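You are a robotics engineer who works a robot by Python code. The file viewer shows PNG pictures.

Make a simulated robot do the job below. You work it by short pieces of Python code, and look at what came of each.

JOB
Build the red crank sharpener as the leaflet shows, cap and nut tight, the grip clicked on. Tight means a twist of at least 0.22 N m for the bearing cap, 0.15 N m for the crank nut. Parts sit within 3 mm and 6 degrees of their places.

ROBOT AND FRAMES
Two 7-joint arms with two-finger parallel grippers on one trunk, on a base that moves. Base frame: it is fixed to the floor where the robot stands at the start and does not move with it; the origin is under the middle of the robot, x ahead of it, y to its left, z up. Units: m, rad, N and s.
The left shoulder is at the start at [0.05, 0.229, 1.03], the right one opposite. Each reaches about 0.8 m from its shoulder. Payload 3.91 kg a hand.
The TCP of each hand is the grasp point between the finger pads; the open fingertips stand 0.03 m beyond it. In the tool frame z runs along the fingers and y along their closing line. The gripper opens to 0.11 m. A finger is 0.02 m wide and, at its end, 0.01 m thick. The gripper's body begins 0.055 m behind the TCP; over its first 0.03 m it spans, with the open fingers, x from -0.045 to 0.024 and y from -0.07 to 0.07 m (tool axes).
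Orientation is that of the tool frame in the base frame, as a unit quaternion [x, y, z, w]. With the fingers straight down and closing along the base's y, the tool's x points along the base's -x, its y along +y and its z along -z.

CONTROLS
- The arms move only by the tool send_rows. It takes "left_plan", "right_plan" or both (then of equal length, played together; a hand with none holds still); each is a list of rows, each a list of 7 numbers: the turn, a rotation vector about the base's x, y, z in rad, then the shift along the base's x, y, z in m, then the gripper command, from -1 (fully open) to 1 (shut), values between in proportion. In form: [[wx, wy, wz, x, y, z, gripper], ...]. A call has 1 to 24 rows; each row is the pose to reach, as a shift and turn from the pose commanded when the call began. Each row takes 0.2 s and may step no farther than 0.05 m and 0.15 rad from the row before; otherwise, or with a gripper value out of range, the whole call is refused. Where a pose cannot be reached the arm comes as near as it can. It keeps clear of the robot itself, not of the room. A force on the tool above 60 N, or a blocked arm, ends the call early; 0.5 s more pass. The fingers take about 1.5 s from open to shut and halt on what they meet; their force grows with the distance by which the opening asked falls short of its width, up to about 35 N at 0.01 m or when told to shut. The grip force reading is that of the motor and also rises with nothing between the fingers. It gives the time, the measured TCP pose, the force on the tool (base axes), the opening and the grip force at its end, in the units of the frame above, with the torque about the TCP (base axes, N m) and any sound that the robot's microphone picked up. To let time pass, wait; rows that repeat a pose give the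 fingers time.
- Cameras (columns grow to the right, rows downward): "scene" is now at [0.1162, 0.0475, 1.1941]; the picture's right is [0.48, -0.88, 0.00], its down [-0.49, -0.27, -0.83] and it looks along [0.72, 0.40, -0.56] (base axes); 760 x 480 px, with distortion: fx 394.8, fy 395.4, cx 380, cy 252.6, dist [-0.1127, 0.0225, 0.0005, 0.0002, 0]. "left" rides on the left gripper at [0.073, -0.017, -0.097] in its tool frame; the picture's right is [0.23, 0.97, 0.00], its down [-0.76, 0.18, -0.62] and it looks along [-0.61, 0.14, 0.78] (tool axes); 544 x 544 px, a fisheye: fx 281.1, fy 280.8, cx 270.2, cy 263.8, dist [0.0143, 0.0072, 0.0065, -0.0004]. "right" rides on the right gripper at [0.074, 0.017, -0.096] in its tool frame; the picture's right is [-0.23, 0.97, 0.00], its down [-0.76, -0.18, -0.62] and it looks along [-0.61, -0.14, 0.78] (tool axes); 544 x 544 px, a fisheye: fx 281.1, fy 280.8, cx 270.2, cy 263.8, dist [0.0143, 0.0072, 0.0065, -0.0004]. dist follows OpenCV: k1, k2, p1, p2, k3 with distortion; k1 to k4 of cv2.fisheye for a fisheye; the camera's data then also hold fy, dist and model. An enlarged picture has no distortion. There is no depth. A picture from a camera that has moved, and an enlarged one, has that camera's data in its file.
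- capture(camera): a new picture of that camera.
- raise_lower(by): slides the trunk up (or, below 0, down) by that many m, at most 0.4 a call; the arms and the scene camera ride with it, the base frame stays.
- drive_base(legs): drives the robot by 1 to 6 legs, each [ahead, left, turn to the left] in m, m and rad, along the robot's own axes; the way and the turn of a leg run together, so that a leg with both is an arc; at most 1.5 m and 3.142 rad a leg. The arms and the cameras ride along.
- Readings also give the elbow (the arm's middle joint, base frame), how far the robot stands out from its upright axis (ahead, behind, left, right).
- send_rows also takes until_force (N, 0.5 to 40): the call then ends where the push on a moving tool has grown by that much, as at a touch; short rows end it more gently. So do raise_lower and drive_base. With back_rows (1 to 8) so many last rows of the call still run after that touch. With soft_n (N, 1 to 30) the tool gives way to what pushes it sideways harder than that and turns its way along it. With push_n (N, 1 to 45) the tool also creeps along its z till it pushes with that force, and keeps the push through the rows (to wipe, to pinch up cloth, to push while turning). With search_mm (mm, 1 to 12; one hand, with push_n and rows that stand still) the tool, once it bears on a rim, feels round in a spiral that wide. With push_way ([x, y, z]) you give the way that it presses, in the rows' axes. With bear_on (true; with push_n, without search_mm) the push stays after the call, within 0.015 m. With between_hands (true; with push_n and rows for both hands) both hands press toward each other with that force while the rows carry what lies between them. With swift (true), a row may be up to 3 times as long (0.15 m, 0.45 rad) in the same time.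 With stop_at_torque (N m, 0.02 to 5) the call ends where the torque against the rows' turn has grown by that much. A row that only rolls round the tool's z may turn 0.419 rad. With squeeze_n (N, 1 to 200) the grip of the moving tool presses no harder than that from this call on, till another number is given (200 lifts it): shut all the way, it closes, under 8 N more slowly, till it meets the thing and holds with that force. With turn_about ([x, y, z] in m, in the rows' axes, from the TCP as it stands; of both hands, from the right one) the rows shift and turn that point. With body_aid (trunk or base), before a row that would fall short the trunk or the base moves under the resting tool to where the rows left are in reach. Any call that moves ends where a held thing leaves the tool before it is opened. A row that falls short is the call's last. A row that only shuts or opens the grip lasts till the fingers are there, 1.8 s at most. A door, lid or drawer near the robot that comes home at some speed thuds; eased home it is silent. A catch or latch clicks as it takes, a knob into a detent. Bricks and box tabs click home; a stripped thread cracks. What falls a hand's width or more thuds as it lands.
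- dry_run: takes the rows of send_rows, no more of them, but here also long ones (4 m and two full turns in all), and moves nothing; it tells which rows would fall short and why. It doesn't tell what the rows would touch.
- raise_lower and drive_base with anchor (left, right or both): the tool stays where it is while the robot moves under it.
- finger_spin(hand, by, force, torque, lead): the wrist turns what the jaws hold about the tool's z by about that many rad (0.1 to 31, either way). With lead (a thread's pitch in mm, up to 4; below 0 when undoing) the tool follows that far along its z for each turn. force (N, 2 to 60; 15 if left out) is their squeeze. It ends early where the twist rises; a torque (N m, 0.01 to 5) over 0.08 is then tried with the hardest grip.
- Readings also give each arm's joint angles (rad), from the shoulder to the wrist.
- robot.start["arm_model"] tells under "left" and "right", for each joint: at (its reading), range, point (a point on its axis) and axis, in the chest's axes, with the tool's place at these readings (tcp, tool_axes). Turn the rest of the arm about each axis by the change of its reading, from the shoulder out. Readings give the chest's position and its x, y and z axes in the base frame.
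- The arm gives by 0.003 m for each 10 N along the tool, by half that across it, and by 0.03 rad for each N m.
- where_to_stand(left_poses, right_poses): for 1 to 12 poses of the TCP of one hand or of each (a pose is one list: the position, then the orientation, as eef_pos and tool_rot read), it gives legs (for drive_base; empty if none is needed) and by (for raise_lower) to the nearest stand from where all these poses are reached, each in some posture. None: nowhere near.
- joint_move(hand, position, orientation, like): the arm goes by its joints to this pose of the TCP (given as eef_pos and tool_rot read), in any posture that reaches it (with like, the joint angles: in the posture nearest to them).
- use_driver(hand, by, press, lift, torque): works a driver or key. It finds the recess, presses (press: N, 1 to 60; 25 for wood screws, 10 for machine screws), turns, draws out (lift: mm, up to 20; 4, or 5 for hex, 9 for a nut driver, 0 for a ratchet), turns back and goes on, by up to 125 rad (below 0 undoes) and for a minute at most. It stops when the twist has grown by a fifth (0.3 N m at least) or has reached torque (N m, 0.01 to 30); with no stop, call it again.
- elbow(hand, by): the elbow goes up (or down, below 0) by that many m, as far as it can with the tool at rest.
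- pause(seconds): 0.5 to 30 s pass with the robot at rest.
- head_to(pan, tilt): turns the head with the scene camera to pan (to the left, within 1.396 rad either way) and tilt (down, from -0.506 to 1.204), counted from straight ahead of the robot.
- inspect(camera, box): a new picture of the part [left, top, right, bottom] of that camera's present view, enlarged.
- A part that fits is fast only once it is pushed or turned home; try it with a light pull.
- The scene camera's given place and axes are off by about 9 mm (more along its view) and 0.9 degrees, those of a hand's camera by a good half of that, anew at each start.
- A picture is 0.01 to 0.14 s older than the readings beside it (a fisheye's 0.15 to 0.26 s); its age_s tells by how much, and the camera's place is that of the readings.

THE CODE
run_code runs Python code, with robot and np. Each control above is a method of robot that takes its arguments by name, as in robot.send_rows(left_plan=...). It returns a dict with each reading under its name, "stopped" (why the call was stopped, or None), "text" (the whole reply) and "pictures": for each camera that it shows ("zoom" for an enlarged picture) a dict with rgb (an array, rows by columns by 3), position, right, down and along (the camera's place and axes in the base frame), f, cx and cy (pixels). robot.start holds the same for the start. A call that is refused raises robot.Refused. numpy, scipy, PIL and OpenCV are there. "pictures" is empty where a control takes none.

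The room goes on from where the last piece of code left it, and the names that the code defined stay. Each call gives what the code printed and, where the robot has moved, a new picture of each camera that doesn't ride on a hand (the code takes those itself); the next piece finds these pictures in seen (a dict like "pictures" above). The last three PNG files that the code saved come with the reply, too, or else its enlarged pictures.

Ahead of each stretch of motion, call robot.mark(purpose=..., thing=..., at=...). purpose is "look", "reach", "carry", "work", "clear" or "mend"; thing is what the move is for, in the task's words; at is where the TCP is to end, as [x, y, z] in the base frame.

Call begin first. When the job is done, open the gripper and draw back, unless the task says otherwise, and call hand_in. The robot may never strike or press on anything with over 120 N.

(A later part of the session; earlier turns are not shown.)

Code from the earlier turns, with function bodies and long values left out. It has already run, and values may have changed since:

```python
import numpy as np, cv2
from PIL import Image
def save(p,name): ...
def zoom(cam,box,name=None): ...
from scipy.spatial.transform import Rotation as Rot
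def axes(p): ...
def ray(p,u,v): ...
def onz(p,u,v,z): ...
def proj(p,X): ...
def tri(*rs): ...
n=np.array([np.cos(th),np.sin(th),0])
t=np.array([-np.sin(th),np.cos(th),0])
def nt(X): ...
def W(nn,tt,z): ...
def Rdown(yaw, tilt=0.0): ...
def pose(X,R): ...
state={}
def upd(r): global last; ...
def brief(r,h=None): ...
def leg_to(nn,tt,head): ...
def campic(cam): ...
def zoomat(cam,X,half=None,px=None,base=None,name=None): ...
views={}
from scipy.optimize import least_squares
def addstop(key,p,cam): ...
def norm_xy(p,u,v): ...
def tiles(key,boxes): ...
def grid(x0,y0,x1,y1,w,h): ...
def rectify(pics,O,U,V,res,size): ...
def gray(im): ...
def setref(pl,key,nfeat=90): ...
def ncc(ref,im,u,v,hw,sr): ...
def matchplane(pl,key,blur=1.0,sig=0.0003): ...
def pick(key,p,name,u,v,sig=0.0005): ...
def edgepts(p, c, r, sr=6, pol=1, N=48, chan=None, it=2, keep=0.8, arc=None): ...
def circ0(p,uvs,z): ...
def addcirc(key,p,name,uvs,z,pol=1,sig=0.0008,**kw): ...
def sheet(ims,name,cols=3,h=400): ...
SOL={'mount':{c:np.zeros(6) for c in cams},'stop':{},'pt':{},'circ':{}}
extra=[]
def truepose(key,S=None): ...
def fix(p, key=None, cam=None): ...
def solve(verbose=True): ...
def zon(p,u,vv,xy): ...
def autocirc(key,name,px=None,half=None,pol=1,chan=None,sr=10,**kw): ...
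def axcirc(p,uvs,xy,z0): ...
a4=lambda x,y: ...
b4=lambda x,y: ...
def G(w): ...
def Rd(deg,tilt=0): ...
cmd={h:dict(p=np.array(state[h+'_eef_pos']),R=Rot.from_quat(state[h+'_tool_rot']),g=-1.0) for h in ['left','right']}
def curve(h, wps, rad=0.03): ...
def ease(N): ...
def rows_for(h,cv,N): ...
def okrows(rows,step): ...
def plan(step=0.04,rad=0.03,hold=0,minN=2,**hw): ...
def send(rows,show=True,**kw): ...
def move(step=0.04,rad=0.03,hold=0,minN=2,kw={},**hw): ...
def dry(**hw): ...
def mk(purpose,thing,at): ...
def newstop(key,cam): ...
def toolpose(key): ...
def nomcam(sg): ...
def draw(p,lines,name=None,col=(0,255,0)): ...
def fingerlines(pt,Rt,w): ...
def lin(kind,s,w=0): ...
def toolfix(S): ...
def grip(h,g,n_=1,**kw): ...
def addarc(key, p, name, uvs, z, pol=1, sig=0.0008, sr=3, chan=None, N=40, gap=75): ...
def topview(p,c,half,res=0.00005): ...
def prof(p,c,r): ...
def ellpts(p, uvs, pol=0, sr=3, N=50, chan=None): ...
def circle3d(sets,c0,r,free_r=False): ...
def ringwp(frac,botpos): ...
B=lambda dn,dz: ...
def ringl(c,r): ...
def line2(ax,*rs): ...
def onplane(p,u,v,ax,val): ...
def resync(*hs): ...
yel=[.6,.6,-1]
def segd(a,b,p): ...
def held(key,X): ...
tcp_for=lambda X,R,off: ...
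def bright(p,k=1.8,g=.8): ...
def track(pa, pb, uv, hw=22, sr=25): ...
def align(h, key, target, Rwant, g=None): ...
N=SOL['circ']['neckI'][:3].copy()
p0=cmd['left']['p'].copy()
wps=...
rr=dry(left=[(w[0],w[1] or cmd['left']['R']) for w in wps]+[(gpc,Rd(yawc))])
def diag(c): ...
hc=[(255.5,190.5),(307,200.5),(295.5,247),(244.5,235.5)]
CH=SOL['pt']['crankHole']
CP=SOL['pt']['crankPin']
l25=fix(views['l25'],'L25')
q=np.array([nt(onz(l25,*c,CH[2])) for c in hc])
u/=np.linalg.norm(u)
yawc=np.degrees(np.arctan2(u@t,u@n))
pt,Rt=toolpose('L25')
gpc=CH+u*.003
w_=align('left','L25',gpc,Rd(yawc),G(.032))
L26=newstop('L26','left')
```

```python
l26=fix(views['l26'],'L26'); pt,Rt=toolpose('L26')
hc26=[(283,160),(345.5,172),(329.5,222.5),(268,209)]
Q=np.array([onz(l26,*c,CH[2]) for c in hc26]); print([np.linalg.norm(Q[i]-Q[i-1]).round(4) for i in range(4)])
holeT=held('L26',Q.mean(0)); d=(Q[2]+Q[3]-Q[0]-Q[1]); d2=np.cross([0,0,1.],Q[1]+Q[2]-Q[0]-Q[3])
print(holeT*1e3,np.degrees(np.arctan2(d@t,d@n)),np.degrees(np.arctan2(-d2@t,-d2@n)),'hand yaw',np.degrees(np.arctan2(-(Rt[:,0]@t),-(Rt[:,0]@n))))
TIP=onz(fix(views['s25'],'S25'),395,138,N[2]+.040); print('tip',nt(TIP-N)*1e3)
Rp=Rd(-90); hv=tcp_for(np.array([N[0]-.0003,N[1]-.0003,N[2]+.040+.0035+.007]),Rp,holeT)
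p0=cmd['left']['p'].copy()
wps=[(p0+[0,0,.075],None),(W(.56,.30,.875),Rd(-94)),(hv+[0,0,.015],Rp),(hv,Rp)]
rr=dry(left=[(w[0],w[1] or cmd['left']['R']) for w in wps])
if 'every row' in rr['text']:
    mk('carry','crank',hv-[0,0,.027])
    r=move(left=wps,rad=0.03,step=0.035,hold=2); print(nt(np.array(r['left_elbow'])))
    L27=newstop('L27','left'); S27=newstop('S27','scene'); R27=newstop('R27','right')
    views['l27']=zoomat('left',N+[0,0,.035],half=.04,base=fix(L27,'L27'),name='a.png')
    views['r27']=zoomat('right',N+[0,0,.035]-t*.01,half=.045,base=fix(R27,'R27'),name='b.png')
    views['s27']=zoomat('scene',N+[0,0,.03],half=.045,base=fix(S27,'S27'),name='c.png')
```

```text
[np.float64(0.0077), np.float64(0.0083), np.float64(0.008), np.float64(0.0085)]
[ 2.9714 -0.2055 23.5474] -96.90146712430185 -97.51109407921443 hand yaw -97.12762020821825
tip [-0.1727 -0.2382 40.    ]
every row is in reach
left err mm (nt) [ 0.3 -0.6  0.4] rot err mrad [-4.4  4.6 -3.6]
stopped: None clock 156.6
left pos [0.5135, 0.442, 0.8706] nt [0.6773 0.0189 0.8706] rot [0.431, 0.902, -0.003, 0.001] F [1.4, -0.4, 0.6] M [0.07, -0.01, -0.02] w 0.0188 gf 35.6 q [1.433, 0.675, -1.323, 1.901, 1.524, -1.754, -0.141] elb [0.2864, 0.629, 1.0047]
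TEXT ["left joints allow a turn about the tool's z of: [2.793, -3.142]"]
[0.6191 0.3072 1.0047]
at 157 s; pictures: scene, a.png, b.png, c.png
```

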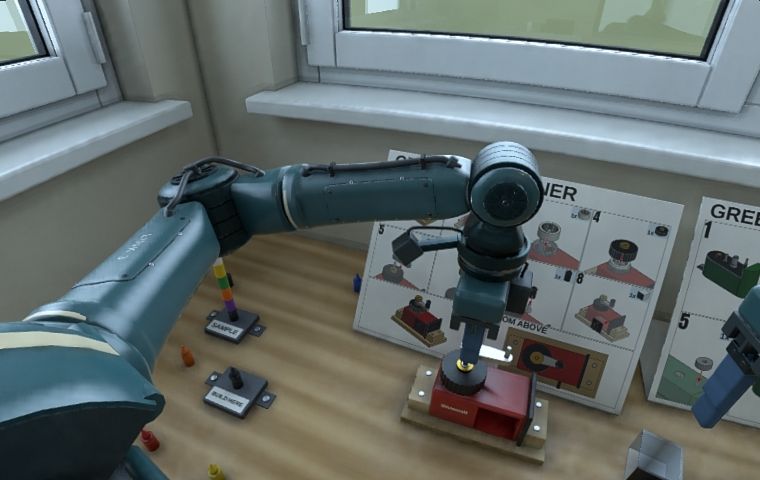

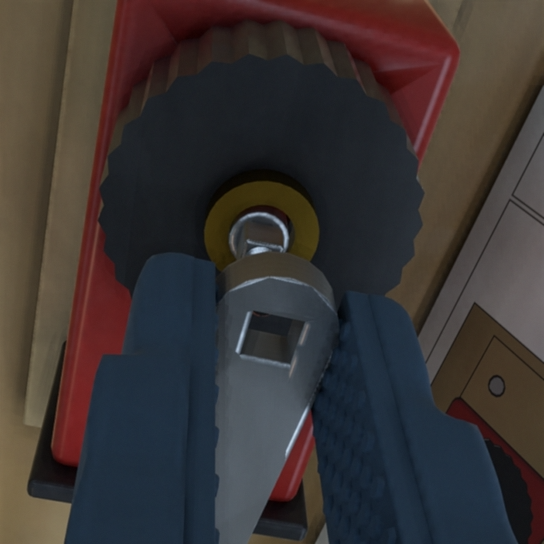

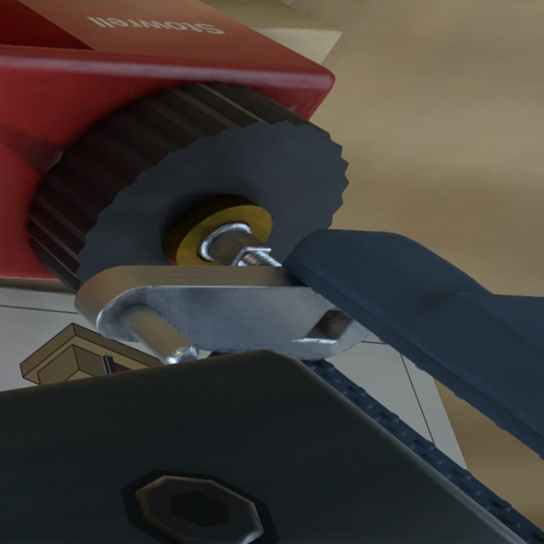

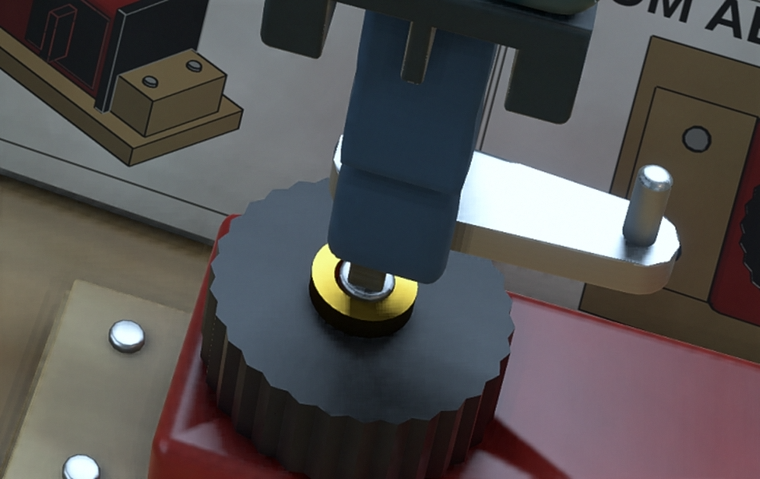

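```python
dbg=[]
tiles('S25',grid(340,150,700,420,190,120)); matchplane('leaf1','S25')
tiles('S27',grid(340,150,700,420,190,120)); matchplane('leaf1','S27')
tiles('L27',grid(300,130,544,360,120,120)); matchplane('leaf1','L27')
pick('S25',views['s25'],'rivLB',101,295.5,.0007); pick('S25',views['s25'],'rivLF',48.5,451.5,.0007); pick('S27',views['s27'],'rivLB',127,335.5,.0007)
q,_=track(views['r18'],views['r27'],(371,106)); print(q); pick('R27',views['r27'],'blkL',*q,.001)
solve(False)
zb=N[2]+.017
addarc('S25',views['s25'],'bushT',[(365,180),(328,192),(313,225),(333,263),(378,277),(420,264),(436,232),(425,203),(408,188)],zb,pol=1,chan=yel,sr=4)
addarc('L24',views['l24'],'bushT',[(243,321),(218,305),(208,278),(226,247),(265,236),(303,250),(319,282),(306,309),(284,321)],zb,pol=1,chan=yel,sr=4)
addarc('L27',views['l27'],'bushT',[(214,262),(204,232),(222,194),(262,181),(303,196),(319,232),(313,255)],zb,pol=1,chan=yel,sr=4)
addarc('R27',views['r27'],'bushT',[(177,262),(183,238),(208,216),(243,206),(266,212),(272,228),(267,241)],zb,pol=1,chan=yel,sr=4)
addarc('S27',views['s27'],'bushT',[(322,250),(312,272),(330,303),(368,315),(403,305),(417,285)],zb,pol=1,chan=yel,sr=4)
pick('S27',views['s27'],'pin27',656,174,.0007); pick('R27',views['r27'],'pin27',185,356,.0015)
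extra.append(lambda S: np.array([(S['circ']['bushT'][3]-.01002)/2e-5]))
solve(False); sheet(dbg,'a.png'); dbg=[]; N=SOL['circ']['neckI'][:3].copy()
for k in ['L27','R27','S27']: print(k,np.round(SOL['stop'][k]*1e3,1))
BT=SOL['circ']['bushT'][:3].copy(); pt,Rt=toolpose('L27'); l27=fix(views['l27'],'L27')
print('bush',nt(BT-N)*1e3,'hole by hand',nt(pt+Rt@holeT-BT)*1e3,'pin',nt(SOL['pt']['pin27']-BT)*1e3)
zt=(pt+Rt@holeT)[2]
Q=np.array([onz(l27,*c,zt) for c in [(248.5,310),(307.5,322),(292,367),(237,355)]]); print('hole seen',nt(Q.mean(0)-BT)*1e3,[np.linalg.norm(Q[i]-Q[i-1]).round(4) for i in range(4)])
d=(Q[2]+Q[3]-Q[0]-Q[1]); d2=np.cross([0,0,1.],Q[1]+Q[2]-Q[0]-Q[3]); print(np.degrees(np.arctan2(d@t,d@n)),np.degrees(np.arctan2(-d2@t,-d2@n)),'tool z',nt(Rt[:,2]))
c_,r_=circ0(l27,[(231,245),(237,220),(260,211),(283,221),(289,245)],BT[2]+.001); print('journal',nt(c_-BT)*1e3,r_)
print('tip S25',nt(onz(fix(views['s25'],'S25'),395,138,N[2]+.040)-BT)*1e3,'L24',nt(onz(fix(views['l24'],'L24'),265,373,N[2]+.040)-BT)*1e3,'both',nt(tri(ray(fix(views['s25'],'S25'),395,138),ray(fix(views['l24'],'L24'),265,373))[0]-BT)*1e3)
```

```text
leaf1 S25 49 res px 0.05
leaf1 S27 49 res px 0.05
leaf1 L27 24 res px 0.35
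[340.8961  32.9009]
S25 bushT [0.6773 0.0225 0.8131] 0.01002 err 5e-06 38
L24 bushT [0.6773 0.0222 0.8131] 0.01011 err 3e-06 34
L27 bushT [0.6769 0.0225 0.8131] 0.01002 err 6e-06 39
R27 bushT [0.6778 0.0234 0.8131] 0.01002 err 6e-06 30
S27 bushT [0.6772 0.0225 0.8131] 0.01001 err 1.2e-05 38
L27 [-0.   0.2  0.4 -1.1 -0.5 -1.8]
R27 [-0.1 -0.2 -0.1 -0.5  0.5  0.7]
S27 [-0.2 -0.1 -0.  -0.1 -0.2 -0.2]
bush [-0.0128  0.027  17.1359] hole by hand [ 0.3722 -0.4987 32.2032] pin [ -0.6334 -45.0186  48.9529]
hole seen [ 0.5615 -0.5662 32.2032] [np.float64(0.0079), np.float64(0.0088), np.float64(0.0081), np.float64(0.0086)]
-89.47650624477909 -90.87845939588935 tool z [-0.0039 -0.0055 -1.    ]
journal [-0.2368 -0.1877  1.    ] 0.005185889197910762
tip S25 [-0.3745 -0.4676 22.8641] L24 [-0.3317 -0.474  22.8641] both [-0.3449 -0.4699 22.8551]
at 157 s; pictures: a.png
```

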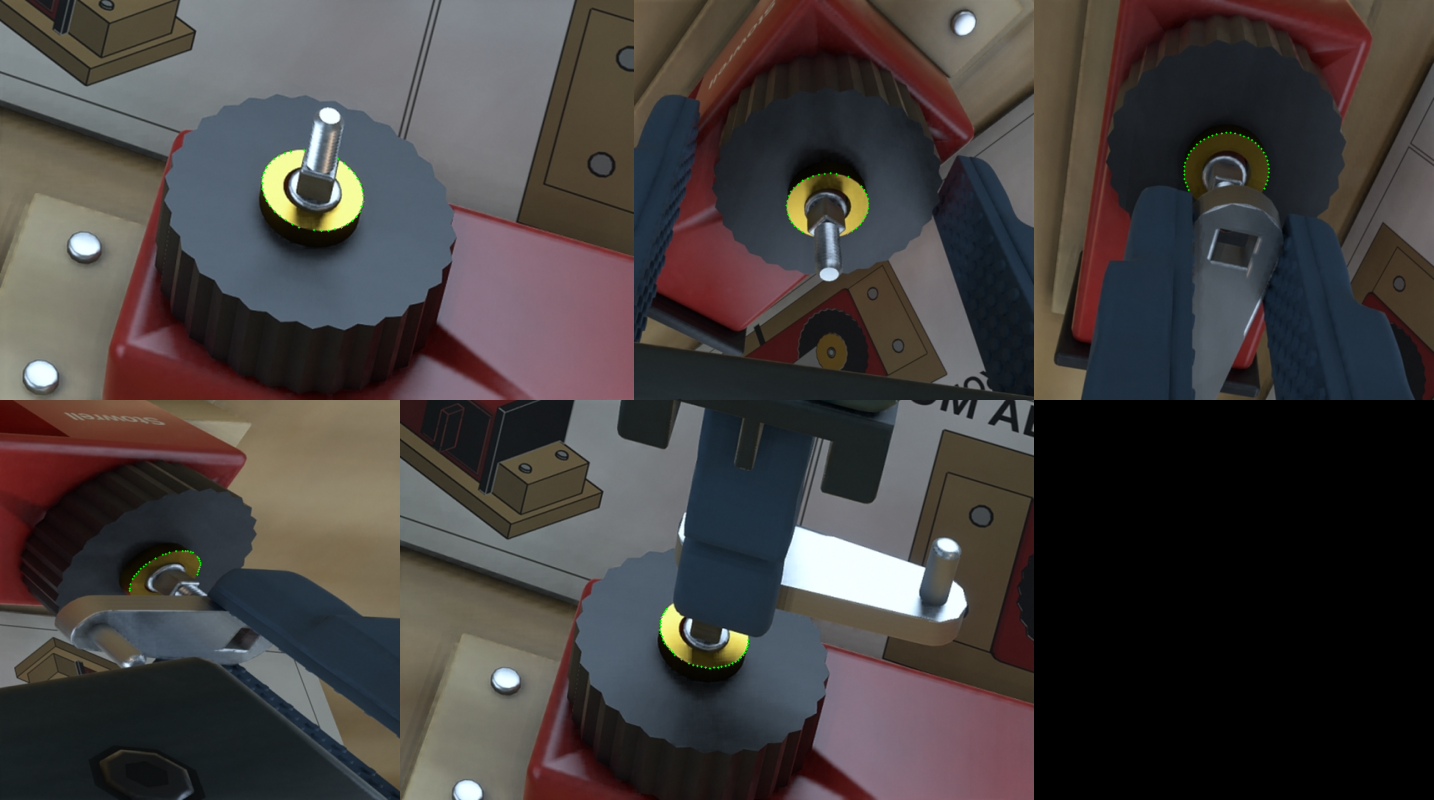

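```python
p0=cmd['left']['p'].copy()
r=move(left=[(p0+W(-.0007,0.0,-.001),None),(p0+W(-.0007,0.0,-.0145),None)],step=0.003,rad=0.001,hold=2,kw=dict(until_force=4))
L28=newstop('L28','left')
views['l28']=zoomat('left',N+[0,0,.03],half=.025,base=fix(L28,'L28'),name='a.png')
views['r28']=zoomat('right',N+[0,0,.03]-t*.01,half=.04,base=fix(R27,'R27'),name='b.png')
views['s28']=zoomat('scene',N+[0,0,.03],half=.045,base=fix(S27,'S27'),name='c.png')
```

```text
left err mm (nt) [ 0.  -0.7 -0.8] rot err mrad [-4.4  4.6 -3.6]
stopped: None clock 158.6
left pos [0.513, 0.4412, 0.855] nt [0.6764 0.0186 0.855 ] rot [0.431, 0.902, -0.003, 0.001] F [-0.1, -1.1, -0.4] M [-0.03, 0.01, 0.0] w 0.0188 gf 34.5 q [1.407, 0.679, -1.337, 1.906, 1.496, -1.731, -0.141] elb [0.2839, 0.6278, 0.9982]
TEXT ["left joints allow a turn about the tool's z of: [2.793, -3.142]"]
at 159 s; pictures: scene, a.png, b.png, c.png
```

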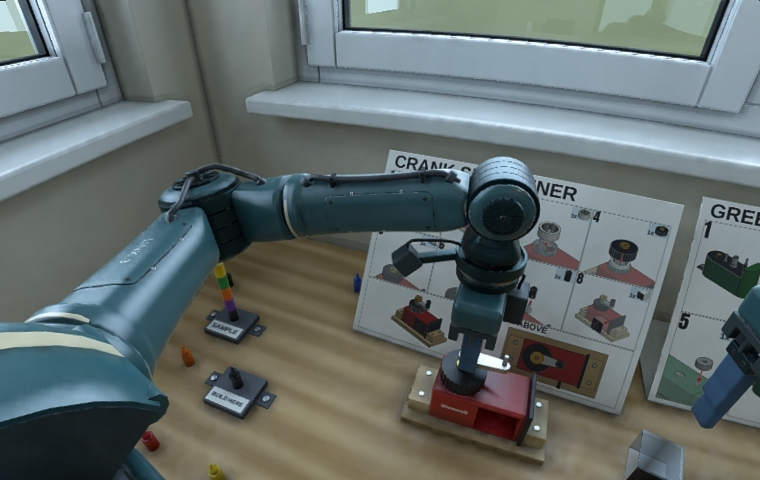

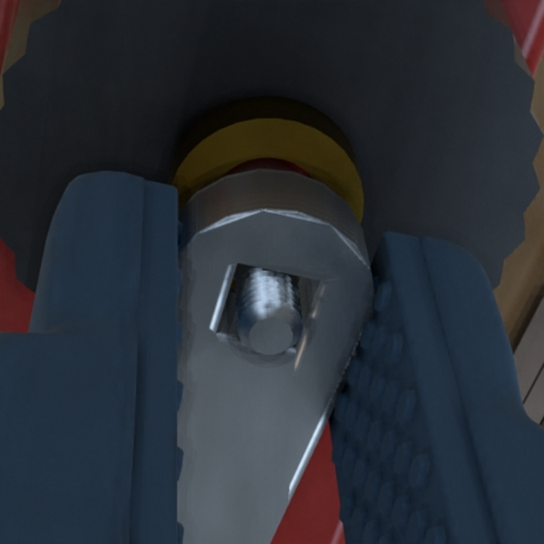

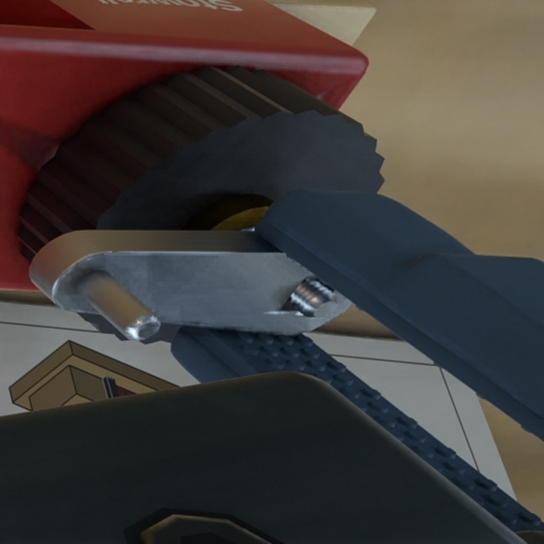

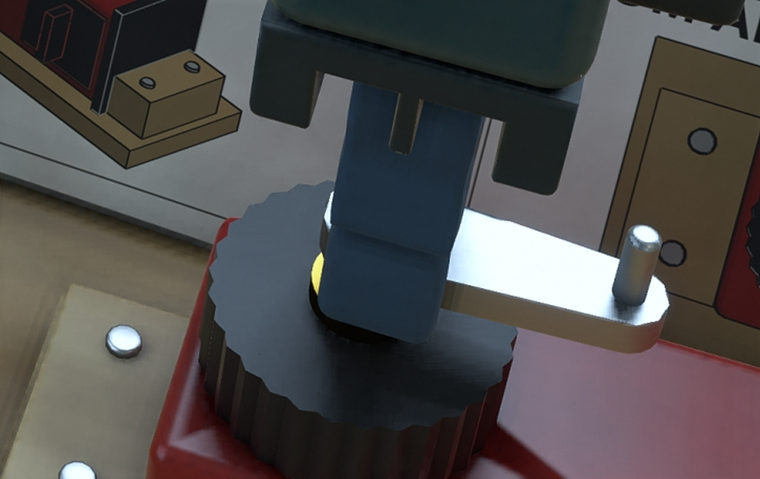

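```python
tiles('L28',grid(300,130,544,360,120,120)); matchplane('leaf1','L28')
addarc('L28',views['l28'],'bushT',[(175,182),(195,146),(232,124),(272,118),(320,132),(352,165),(363,205)],BT[2],pol=1,chan=yel,sr=4); dbg=[]
solve(False); BT=SOL['circ']['bushT'][:3].copy(); pt,Rt=toolpose('L28'); l28=fix(views['l28'],'L28')
ho=pt+Rt@(holeT+[0,.0001,0]); tp=onz(l28,270,337,BT[2]+.02286); print('hole',nt(ho-BT)*1e3,'tip',nt(tp-BT)*1e3)
d=tp-ho; d[2]=0
if np.linalg.norm(d)<.0012:
    p0=cmd['left']['p'].copy(); d=d*.7 if np.linalg.norm(d)>.0003 else 0*d
    r=move(left=[(p0+d+[0,0,-.0005],None),(p0+d+[0,0,-.013],None)],step=0.002,rad=0.001,kw=dict(until_force=5))
    L29=newstop('L29','left')
    views['l29']=zoomat('left',N+[0,0,.025],half=.025,base=fix(L29,'L29'),name='a.png')
    views['r29']=zoomat('right',N+[0,0,.025]-t*.01,half=.04,base=fix(R27,'R27'),name='b.png')
    views['s29']=zoomat('scene',N+[0,0,.03],half=.045,base=fix(S27,'S27'),name='c.png')
```

```text
leaf1 L28 24 res px 0.3
L28 bushT [0.6769 0.0232 0.8136] 0.00996 err 5e-06 39
hole [-0.6157 -0.588  17.8153] tip [-0.3881 -0.5074 22.86  ]
left err mm (nt) [0.8 0.2 3.7] rot err mrad [-3.5  2.8 -3.6]
stopped: stopped in row 9 (left hand): the force on the tool changed by as much as was asked; the commanded pose now lies on the row's line, as far along as the tool got clock 161.0
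left pos [0.5131, 0.4423, 0.8463] nt [0.6771 0.0194 0.8463] rot [0.431, 0.902, -0.002, 0.001] F [-0.3, -0.1, 0.4] M [0.02, -0.02, 0.04] w 0.0188 gf 34.7 q [1.389, 0.681, -1.346, 1.904, 1.475, -1.717, -0.147] elb [0.2833, 0.6309, 0.9938]
TEXT ["left joints allow a turn about the tool's z of: [2.793, -3.142]", "stopped in row 9 (left hand): the force on the tool changed by as much as was asked; the commanded pose now lies on the row's line, as far along as the tool got"]
at 161 s; pictures: scene, a.png, b.png, c.png
```

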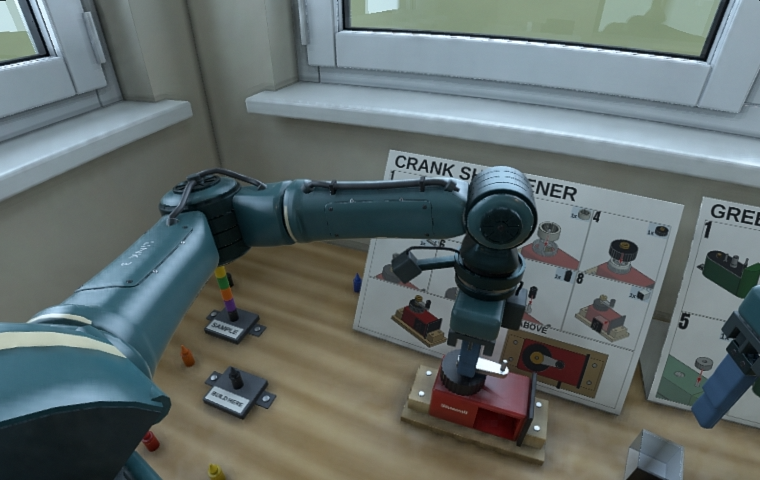

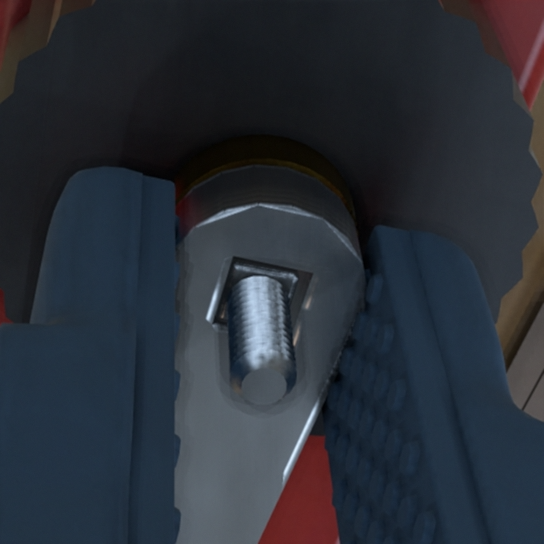

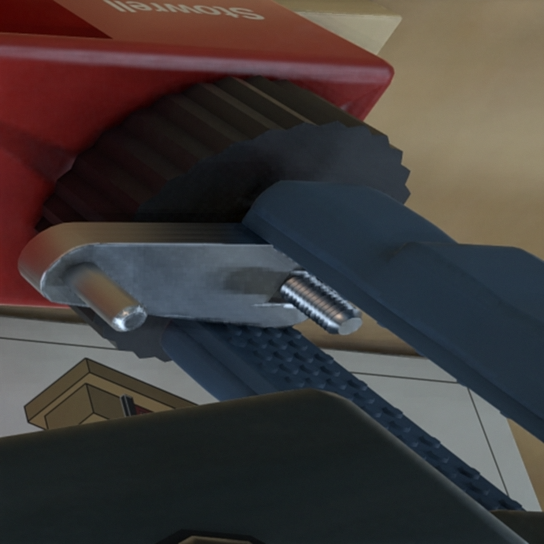

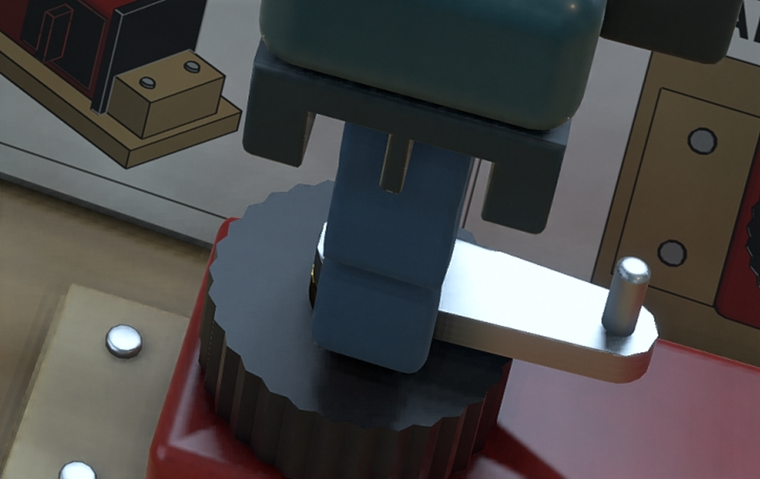

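```python
mk('work','crank',cmd['left']['p'])
r=send({'left':[[0,0,0,0,0,0,1.0]]*4},push_n=12); print(r.get('left_mean force'))
L30=newstop('L30','left')
views['l30']=zoomat('left',N+[0,0,.025],half=.025,base=fix(L30,'L30'),name='a.png')
s2b=fix(views['s2_body'],'S2'); s1b=fix(views['s1_body'],'S1')
print('plate front top',nt(tri(ray(s2b,630,210),ray(s1b,524,309))[0]),'back',nt(tri(ray(s2b,592,42),ray(s1b,558,125))[0]))
NUT=SOL['pt']['nutTop']; print(nt(NUT))
def holdpose(yaw,tilt,back=0.0):
    R=Rd(yaw,tilt); corner=W(.6695,-.0195,.8215)   # upper left corner of the shut fingertips
    return corner-R.apply([-.01,.01,.03+back]),R
for yaw,tilt in [(-5,80),(-15,80),(-15,70),(-25,80)]:
    print(yaw,tilt,nt(holdpose(yaw,tilt)[0]))
    p0=cmd['left']['p']
    dry(left=[(p0+[0,0,.045],cmd['left']['R']),(W(.63,.0,.89),Rd(-50,35)),holdpose(yaw,tilt,.03),holdpose(yaw,tilt)],right=[(W(.55,-.35,.9),Rd(0))]*4)
```

```text
left err mm (nt) [-0.1 -0.1 -0.1] rot err mrad [-2.7  0.9 -3.6]
stopped: None clock 162.0
left pos [0.5131, 0.4422, 0.8462] nt [0.6771 0.0193 0.8462] rot [0.431, 0.902, -0.001, 0.001] F [-1.0, 0.6, 11.1] M [0.08, 0.07, 0.0] w 0.0188 gf 35.8 q [1.388, 0.681, -1.344, 1.904, 1.471, -1.717, -0.147] elb [0.2833, 0.6309, 0.9938]
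TEXT ["left joints allow a turn about the tool's z of: [2.793, -3.142]"]
[-0.8, 0.76, 9.86]
plate front top [ 0.6423 -0.0662  0.7924] back [ 0.7152 -0.0667  0.788 ]
[ 0.4879 -0.4544  0.7275]
-5 80 [ 0.6375 -0.0267  0.8169]
left hand would fall short: row 3, 4 (row 3: joint 4 at its end (1 is at the shoulder); short by 0.061 m and 0.908 rad; another posture of the arm reaches the last pose; with body_aid the robot looks for a place from which the rows are in reach)
-15 80 [ 0.6367 -0.0211  0.8169]
left hand would fall short: row 3, 4 (row 3: joint 4 at its end (1 is at the shoulder); short by 0.059 m and 0.82 rad; another posture of the arm reaches the last pose; with body_aid the robot looks for a place from which the rows are in reach)
-15 70 [ 0.6364 -0.021   0.8224]
left hand would fall short: row 3, 4 (row 3: joint 4 at its end (1 is at the shoulder); short by 0.049 m and 0.681 rad; another posture of the arm reaches the last pose; with body_aid the robot looks for a place from which the rows are in reach)
-25 80 [ 0.6369 -0.0153  0.8169]
left hand would fall short: row 3, 4 (row 3: joint 4 at its end (1 is at the shoulder); short by 0.058 m and 0.733 rad; another posture of the arm reaches the last pose; with body_aid the robot looks for a place from which the rows are in reach)
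at 162 s; pictures: scene, a.png
```

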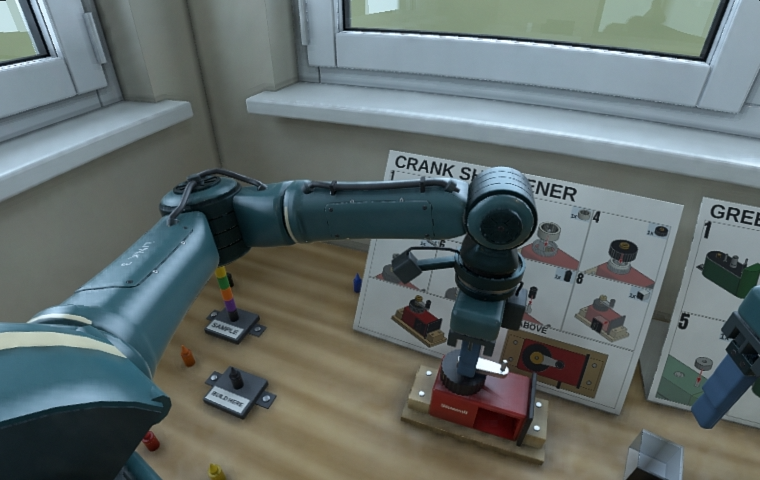

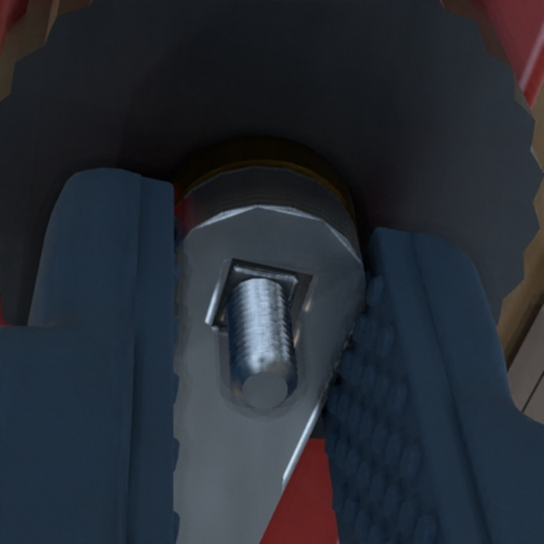

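```python
AM=robot.start['arm_model']
def fk(h,q,chest=None):
    m=AM[h]; R=np.eye(3); T=np.zeros(3); pts=[]
    for i in range(7):
        p=np.array(m['point'][i]); ax_=np.array(m['axis'][i],float); ax_/=np.linalg.norm(ax_); pts.append(R@p+T)
        Ri=Rot.from_rotvec(ax_*(q[i]-m['at'][i])).as_matrix(); T=T+R@(p-Ri@p); R=R@Ri
    C=np.array(state['chest axes']).T; c=np.array(state['chest position']) if chest is None else chest
    return c+C@(R@np.array(m['tcp'])+T),C@R@np.array(m['tool_axes']).T,[c+C@p for p in pts]
p,R_,pts=fk('left',state['left_joint angles']); print(nt(p),nt(np.array(state['left_eef_pos'])),[nt(x).round(3).tolist() for x in pts])
def ik(h,pos,R,q0,dz=0,elz=None):
    lo,hi=np.array(AM[h]['range']).T; ch_=np.array(state['chest position'])+[0,0,dz]
    def f(q):
        p,Rm,pts=fk(h,q,ch_); return np.r_[(p-pos)*100,(Rot.from_matrix(Rm)*R.inv()).as_rotvec()*20,(q-q0)*.05,0 if elz is None else (pts[3][2]-elz)*10]
    s=least_squares(f,np.clip(q0,lo+1e-3,hi-1e-3),bounds=(lo,hi)); p,Rm,pts=fk(h,s.x,ch_)
    return s.x,np.linalg.norm(p-pos),(Rot.from_matrix(Rm)*R.inv()).magnitude(),pts
q0=np.array(state['left_joint angles'])
for dz in (0,.06):
  for yaw,tilt in [(-5,80),(-15,80),(-15,70),(-25,75)]:
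    for elz in (.88,.96):
        pos,R=holdpose(yaw,tilt); q,e,er,pts=ik('left',pos,R,np.array([1.2,1.0,-1.4,2.3,.3,-1.6,1.5]),dz,elz+dz)
        print(dz,yaw,tilt,q.round(2),round(e,4),round(er,3),'elb',nt(pts[3]).round(2),'wr',nt(pts[5]).round(2))
```

```text
[0.6769 0.0196 0.8455] [0.6771 0.0193 0.8462] [[0.316, 0.13, 1.034], [0.33, 0.193, 1.034], [0.413, 0.234, 1.021], [0.614, 0.311, 0.992], [0.648, 0.22, 1.005], [0.676, 0.02, 1.035], [0.677, 0.02, 0.98]]
0 -5 80 [ 1.01  0.45 -1.84  2.25 -0.49 -2.01  1.71] 0.0 0.0 elb [0.59 0.25 0.88] wr [ 0.45 -0.01  0.85]
0 -5 80 [ 1.06  0.45 -1.88  2.25 -0.45 -2.01  1.75] 0.0016 0.012 elb [0.6  0.25 0.89] wr [ 0.45 -0.01  0.85]
0 -15 80 [ 0.97  0.61 -1.82  2.33 -0.58 -1.76  1.66] 0.0 0.0 elb [0.58 0.3  0.88] wr [0.46 0.03 0.85]
0 -15 80 [ 1.35  0.46 -2.18  2.33 -0.34 -1.93  2.01] 0.0 0.0 elb [0.63 0.25 0.96] wr [0.46 0.03 0.85]
0 -15 70 [ 0.95  0.62 -1.67  2.4  -0.33 -1.76  1.57] 0.0 0.0 elb [0.58 0.3  0.88] wr [0.46 0.03 0.89]
0 -15 70 [ 1.33  0.53 -2.02  2.4  -0.14 -1.83  1.9 ] 0.0 0.0 elb [0.62 0.27 0.96] wr [0.46 0.03 0.89]
0 -25 75 [ 0.86  0.79 -1.64  2.42 -0.5  -1.45  1.53] 0.0 0.0 elb [0.55 0.35 0.88] wr [0.47 0.06 0.87]
0 -25 75 [ 1.31  0.68 -2.1   2.42 -0.39 -1.61  1.86] 0.0 0.0 elb [0.61 0.31 0.96] wr [0.47 0.06 0.87]
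0.06 -5 80 [ 1.05  0.4  -2.04  2.09 -0.46 -1.99  1.94] 0.0 0.0 elb [0.6  0.24 0.94] wr [ 0.45 -0.01  0.85]
0.06 -5 80 [ 1.12  0.37 -2.11  2.1  -0.38 -2.01  2.02] 0.0014 0.01 elb [0.61 0.23 0.96] wr [ 0.45 -0.01  0.85]
0.06 -15 80 [ 1.01  0.55 -2.02  2.17 -0.61 -1.76  1.87] 0.0 0.0 elb [0.58 0.28 0.94] wr [0.46 0.03 0.85]
0.06 -15 80 [ 1.37  0.3  -2.41  2.17 -0.28 -1.95  2.27] 0.0 0.0 elb [0.63 0.2  1.02] wr [0.46 0.03 0.85]
0.06 -15 70 [ 0.98  0.6  -1.87  2.26 -0.41 -1.7   1.76] 0.0 0.0 elb [0.58 0.3  0.94] wr [0.46 0.03 0.89]
0.06 -15 70 [ 1.35  0.42 -2.25  2.26 -0.17 -1.81  2.13] 0.0 0.0 elb [0.63 0.24 1.02] wr [0.46 0.03 0.89]
0.06 -25 75 [ 0.9   0.75 -1.85  2.26 -0.63 -1.43  1.73] 0.0 0.0 elb [0.56 0.34 0.94] wr [0.47 0.06 0.87]
0.06 -25 75 [ 1.35  0.53 -2.34  2.26 -0.45 -1.65  2.1 ] 0.0 0.0 elb [0.62 0.27 1.02] wr [0.47 0.06 0.87]
at 162 s; pictures: none, as the robot has not moved
```

```python
p0=cmd['left']['p']
for yaw,tilt in [(-15,78),(-20,75),(-10,75)]:
    hp,hR=holdpose(yaw,tilt,.004); print(yaw,tilt,nt(hp))
    dry(left=[(p0+[0,0,.045],cmd['left']['R']),(W(.685,-.01,.895),Rd(-55,35)),(W(.675,-.022,.88),hR),(hp+[0,0,.035],hR),(hp,hR),holdpose(yaw,tilt)],right=[(W(.55,-.35,.9),Rd(0))]*6)
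```

```text
-15 78 [ 0.6328 -0.02    0.8188]
every row is in reach
-20 75 [ 0.6328 -0.0168  0.8206]
every row is in reach
-10 75 [ 0.6329 -0.0232  0.8206]
every row is in reach
at 162 s; pictures: scene
```

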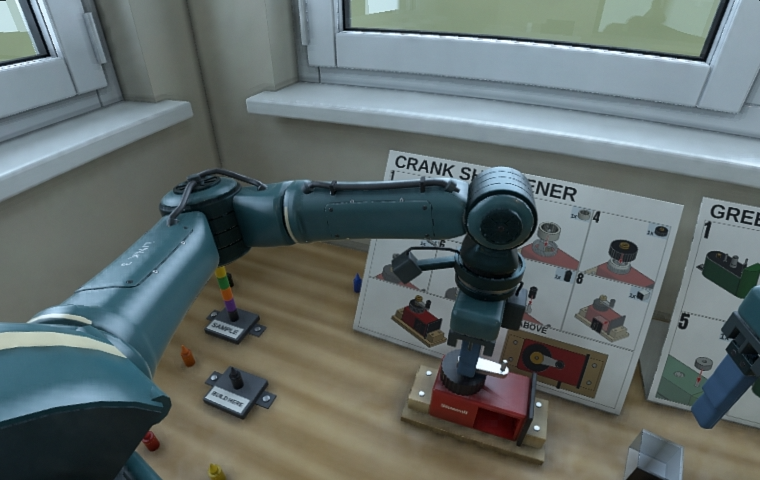

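```python
hp,hR=holdpose(-13,77,.004)
mk('clear','crank',hp+[0,0,.035])
r=grip('left',G(.034)); resync('left'); cmd['left']['p']=cmd['left']['p']+[0,0,-.0045]; cmd['left']['R']=Rd(-90)
p0=cmd['left']['p'].copy()
mk('reach','crank nut',[NUT[0],NUT[1],.749])
r=move(left=[(p0+[0,0,.052],None,G(.034)),(W(.685,-.01,.90),Rd(-55,35),G(.015)),(W(.675,-.022,.885),hR,G(.002)),(hp+[0,0,.04],hR,G(.002))],
       right=[(W(.56,-.35,.90),Rd(8),G(.055)),(np.array([NUT[0],NUT[1],.83]),Rd(0),G(.045)),(np.array([NUT[0],NUT[1],.785]),Rd(0),G(.042))],rad=0.02,hold=2)
print('elbows',nt(np.array(r['left_elbow'])),nt(np.array(r['right_elbow'])))
L31=newstop('L31','left'); S31=newstop('S31','scene'); R31=newstop('R31','right')
views['r31']=zoomat('right',NUT,half=.03,base=fix(R31,'R31'),name='a.png'); save(L31,'b.png')
views['s31']=zoomat('scene',N+[0,0,.025]-t*.015,half=.045,base=fix(S31,'S31'),name='c.png')
```

```text
left err mm (nt) [0.5 0.3 0.1] rot err mrad [-3.5  2.8 -5.4]
stopped: None clock 163.1
left pos [0.5133, 0.4427, 0.8463] nt [0.6776 0.0195 0.8463] rot [0.432, 0.902, -0.002, 0.001] F [-0.3, 0.4, -0.1] M [0.01, -0.02, 0.03] w 0.0341 gf 0.0 q [1.388, 0.681, -1.344, 1.902, 1.475, -1.717, -0.147] elb [0.2833, 0.6309, 0.9938]
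TEXT ["left joints allow a turn about the tool's z of: [2.793, -3.142]"]
left err mm (nt) [-1.7 -0.3 -1.7] rot err mrad [ 3.3 -3.2 -1.3]
right err mm (nt) [-0.  -0.7 -0.1] rot err mrad [-1.3 -3.8 -3.9]
stopped: None clock 167.3
left pos [0.5032, 0.3815, 0.8577] nt [ 0.6311 -0.0216  0.8577] rot [-0.175, 0.762, 0.142, 0.607] F [0.2, -1.0, 0.5] M [-0.01, 0.01, 0.0] w 0.0 gf 26.9 q [0.82, 0.579, -1.541, 2.433, -0.527, -1.806, 1.405] elb [0.2487, 0.5812, 0.8492]
stopped: None clock 167.3
right pos [0.6656, -0.0452, 0.7849] nt [ 0.4878 -0.4551  0.7849] rot [-0.333, 0.943, 0.0, 0.002] F [1.1, -0.4, 0.2] M [0.04, 0.02, -0.02] w 0.0434 gf 0.0 q [1.323, 1.457, -1.522, 2.121, -1.7, 1.414, -2.697] elb [0.518, -0.3029, 1.026]
TEXT ["left joints allow a turn about the tool's z of: [5.934, -2.269]", "right joints allow a turn about the tool's z of: [5.585, -0.175]"]
elbows [0.5597 0.2939 0.8492] [ 0.2107 -0.5618  1.026 ]
at 167 s; pictures: scene, a.png, b.png, c.png
```

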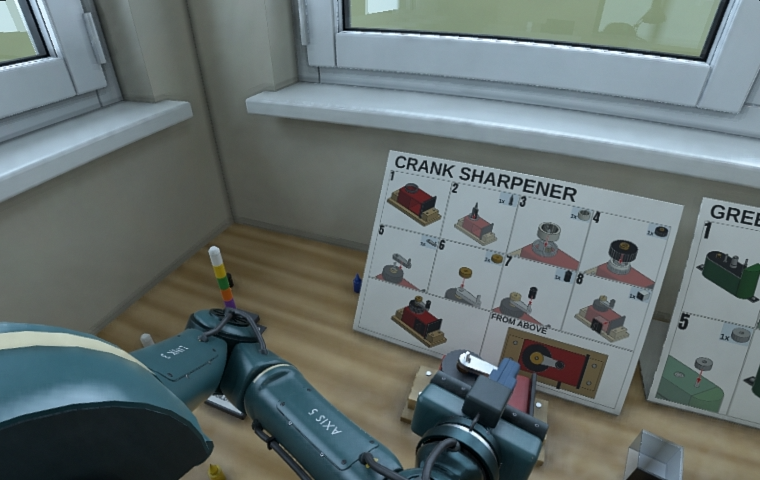

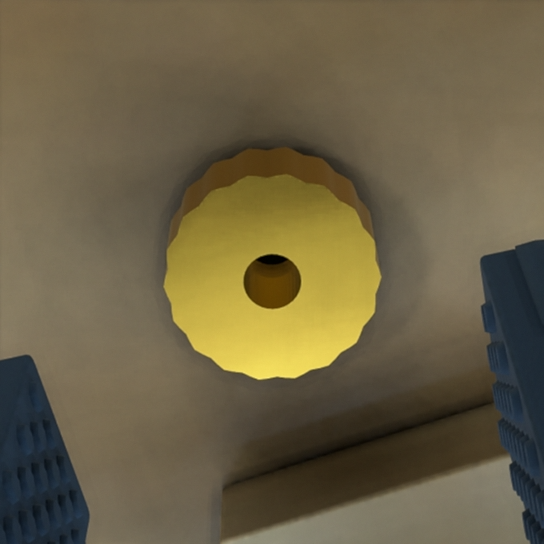

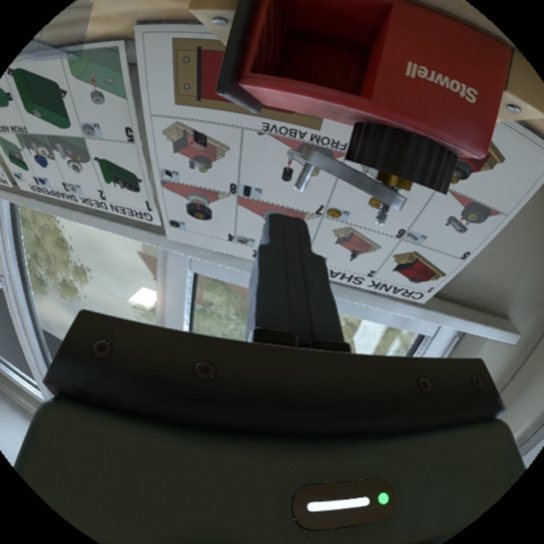

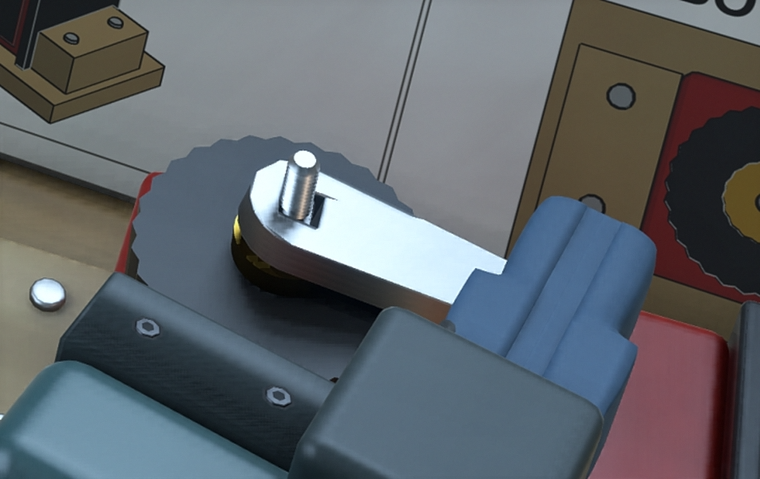

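```python
views['l31']=zoomat('left',N+[0,0,.022]-t*.018,half=.04,base=fix(L31,'L31')); Image.fromarray(bright(views['l31'],1.6)[::-1,::-1]).save('a.png')
views['l31b']=zoomat('left',N+[0,0,.026],px=36,base=fix(L31,'L31')); Image.fromarray(bright(views['l31b'],1.6)[::-1,::-1]).save('b.png')
p=zoom('scene',[150,270,340,480],'c.png')
```

```text
at 167 s; pictures: a.png, b.png, c.png
```

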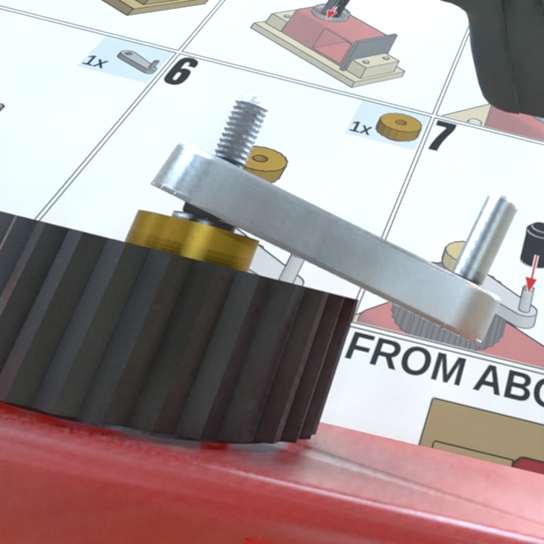

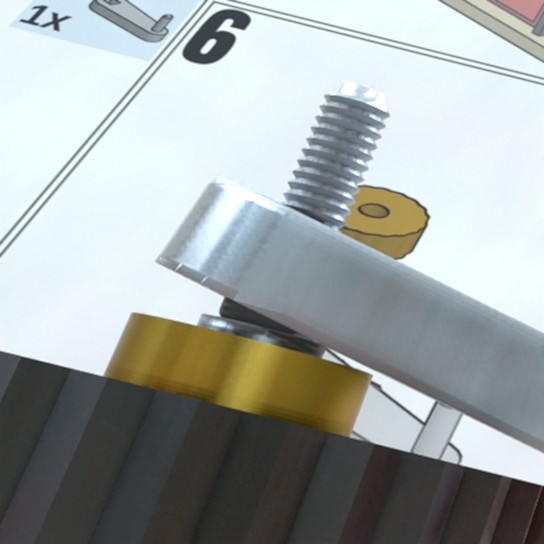

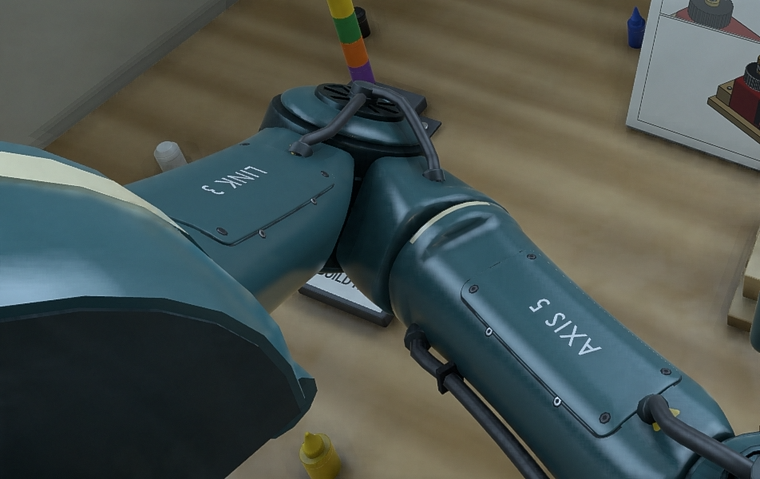

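```python
dbg=[]
addarc('R31',views['r31'],'nutHole',[(244,282),(252,262),(272,254),(293,262),(301,281),(293,300),(272,308),(252,301),(244,284)],.7275,pol=-1,chan=[.5,.5,0],sr=3,N=30)
addarc('R3',views['r3_nut'],'nutHole',[(282,313),(288,293),(307,285),(329,294),(338,317),(331,338),(312,346),(291,337),(282,316)],.7275,pol=-1,chan=[.5,.5,0],sr=3,N=30)
addarc('S2',views['s2_nut'],'nutHole',[(401,327),(405,320),(413,319),(425,324),(430,334),(427,341),(418,342),(407,337),(401,329)],.7275,pol=-1,chan=[.5,.5,0],sr=3,N=24)
pick('R31',views['r31'],'nutTop',272.5,281,.0006)
tiles('L31',grid(130,100,500,310,120,120)); matchplane('leaf1','L31')
tiles('S31',grid(340,150,700,420,190,120)); matchplane('leaf1','S31'); pick('S31',views['s31'],'rivLB',47.5,294.5,.0007)
solve(False); dbg=[]; N=SOL['circ']['neckI'][:3].copy(); BT=SOL['circ']['bushT'][:3].copy()
c=SOL['circ']['nutHole']; NUT=c[:3].copy(); print('nut',nt(NUT),c[3],nt(SOL['pt']['nutTop']),[np.round(SOL['stop'][k]*1e3,1) for k in('R31','L31')])
r31=fix(views['r31'],'R31')
print('nut top',axcirc(r31,[(164,283),(200,200),(287,175),(362,222),(381,277),(350,347),(262,379),(188,338)],NUT,NUT[2]),'bottom',axcirc(r31,[(183,195),(215,163),(252,149),(290,148),(323,159),(352,183)],NUT,.717))
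s2n=fix(views['s2_nut'],'S2'); print('S2 bottom',axcirc(s2n,[(349,345),(360,371),(385,388),(412,394),(437,389)],NUT,.717))
l31=fix(views['l31'],'L31'); s31=fix(views['s31'],'S31'); fl_=lambda u,v:(543-u,543-v)
print('tip',nt(tri(ray(l31,*fl_(252,99)),ray(s31,304,159))[0]-BT)*1e3)
for nm,uv in dict(pinTop=(505,199),pinFoot=(468,280),endBottom=(478,343)).items(): print(nm,nt(onplane(l31,*fl_(*uv),n,N@n)-BT)*1e3)
print('far edge',[nt(onz(s31,*uv,z)-BT)*1e3 for uv,z in [((330,175),BT[2]+.0085),((503,260),BT[2]+.0025)]],'near edge',[nt(onz(s31,*uv,z)-BT)*1e3 for uv,z in [((295,246),BT[2]+.0088),((448,305),BT[2]+.003)]])
print('right tool',nt(toolpose('R31')[0]),'left tool',nt(toolpose('L31')[0]))
```

```text
R31 nutHole [ 0.4871 -0.4543  0.7275] 0.00336 err 1e-06 30
R3 nutHole [ 0.4878 -0.4544  0.7275] 0.00337 err 2e-06 30
S2 nutHole [ 0.4878 -0.4543  0.7275] 0.00334 err 2e-06 23
leaf1 L31 no H
leaf1 S31 78 res px 0.05
nut [ 0.4877 -0.4544  0.7274] 0.0033643017484575946 [ 0.4877 -0.4544  0.7274] [array([ 0.3,  0.2,  0.2,  0.3, -0.6,  0. ]), array([ 0.,  0., -0., -0., -0.,  0.])]
nut top (array([0.7274, 0.0126]), np.float64(0.00022877938372422267)) bottom (array([0.7185, 0.0127]), np.float64(7.709462675176831e-05))
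S2 bottom (array([0.7161, 0.0116]), np.float64(0.00035813826351695395))
tip [-1.0372 -0.2743 23.2909]
pinTop [ -0.0199 -48.5014  17.5512]
pinFoot [ -0.0199 -45.8464   2.7844]
endBottom [ -0.0199 -50.2508  -6.4526]
far edge [array([10.0472, -5.4536,  8.5   ]), array([  6.8939, -39.308 ,   2.5   ])] near edge [array([-9.1495, -2.3108,  8.8   ]), array([ -7.4723, -31.0515,   3.    ])]
right tool [ 0.4876 -0.4545  0.7847] left tool [ 0.6313 -0.0207  0.8587]
at 167 s; pictures: 647_zoom.png, 648_zoom.png, 649_zoom.png
```

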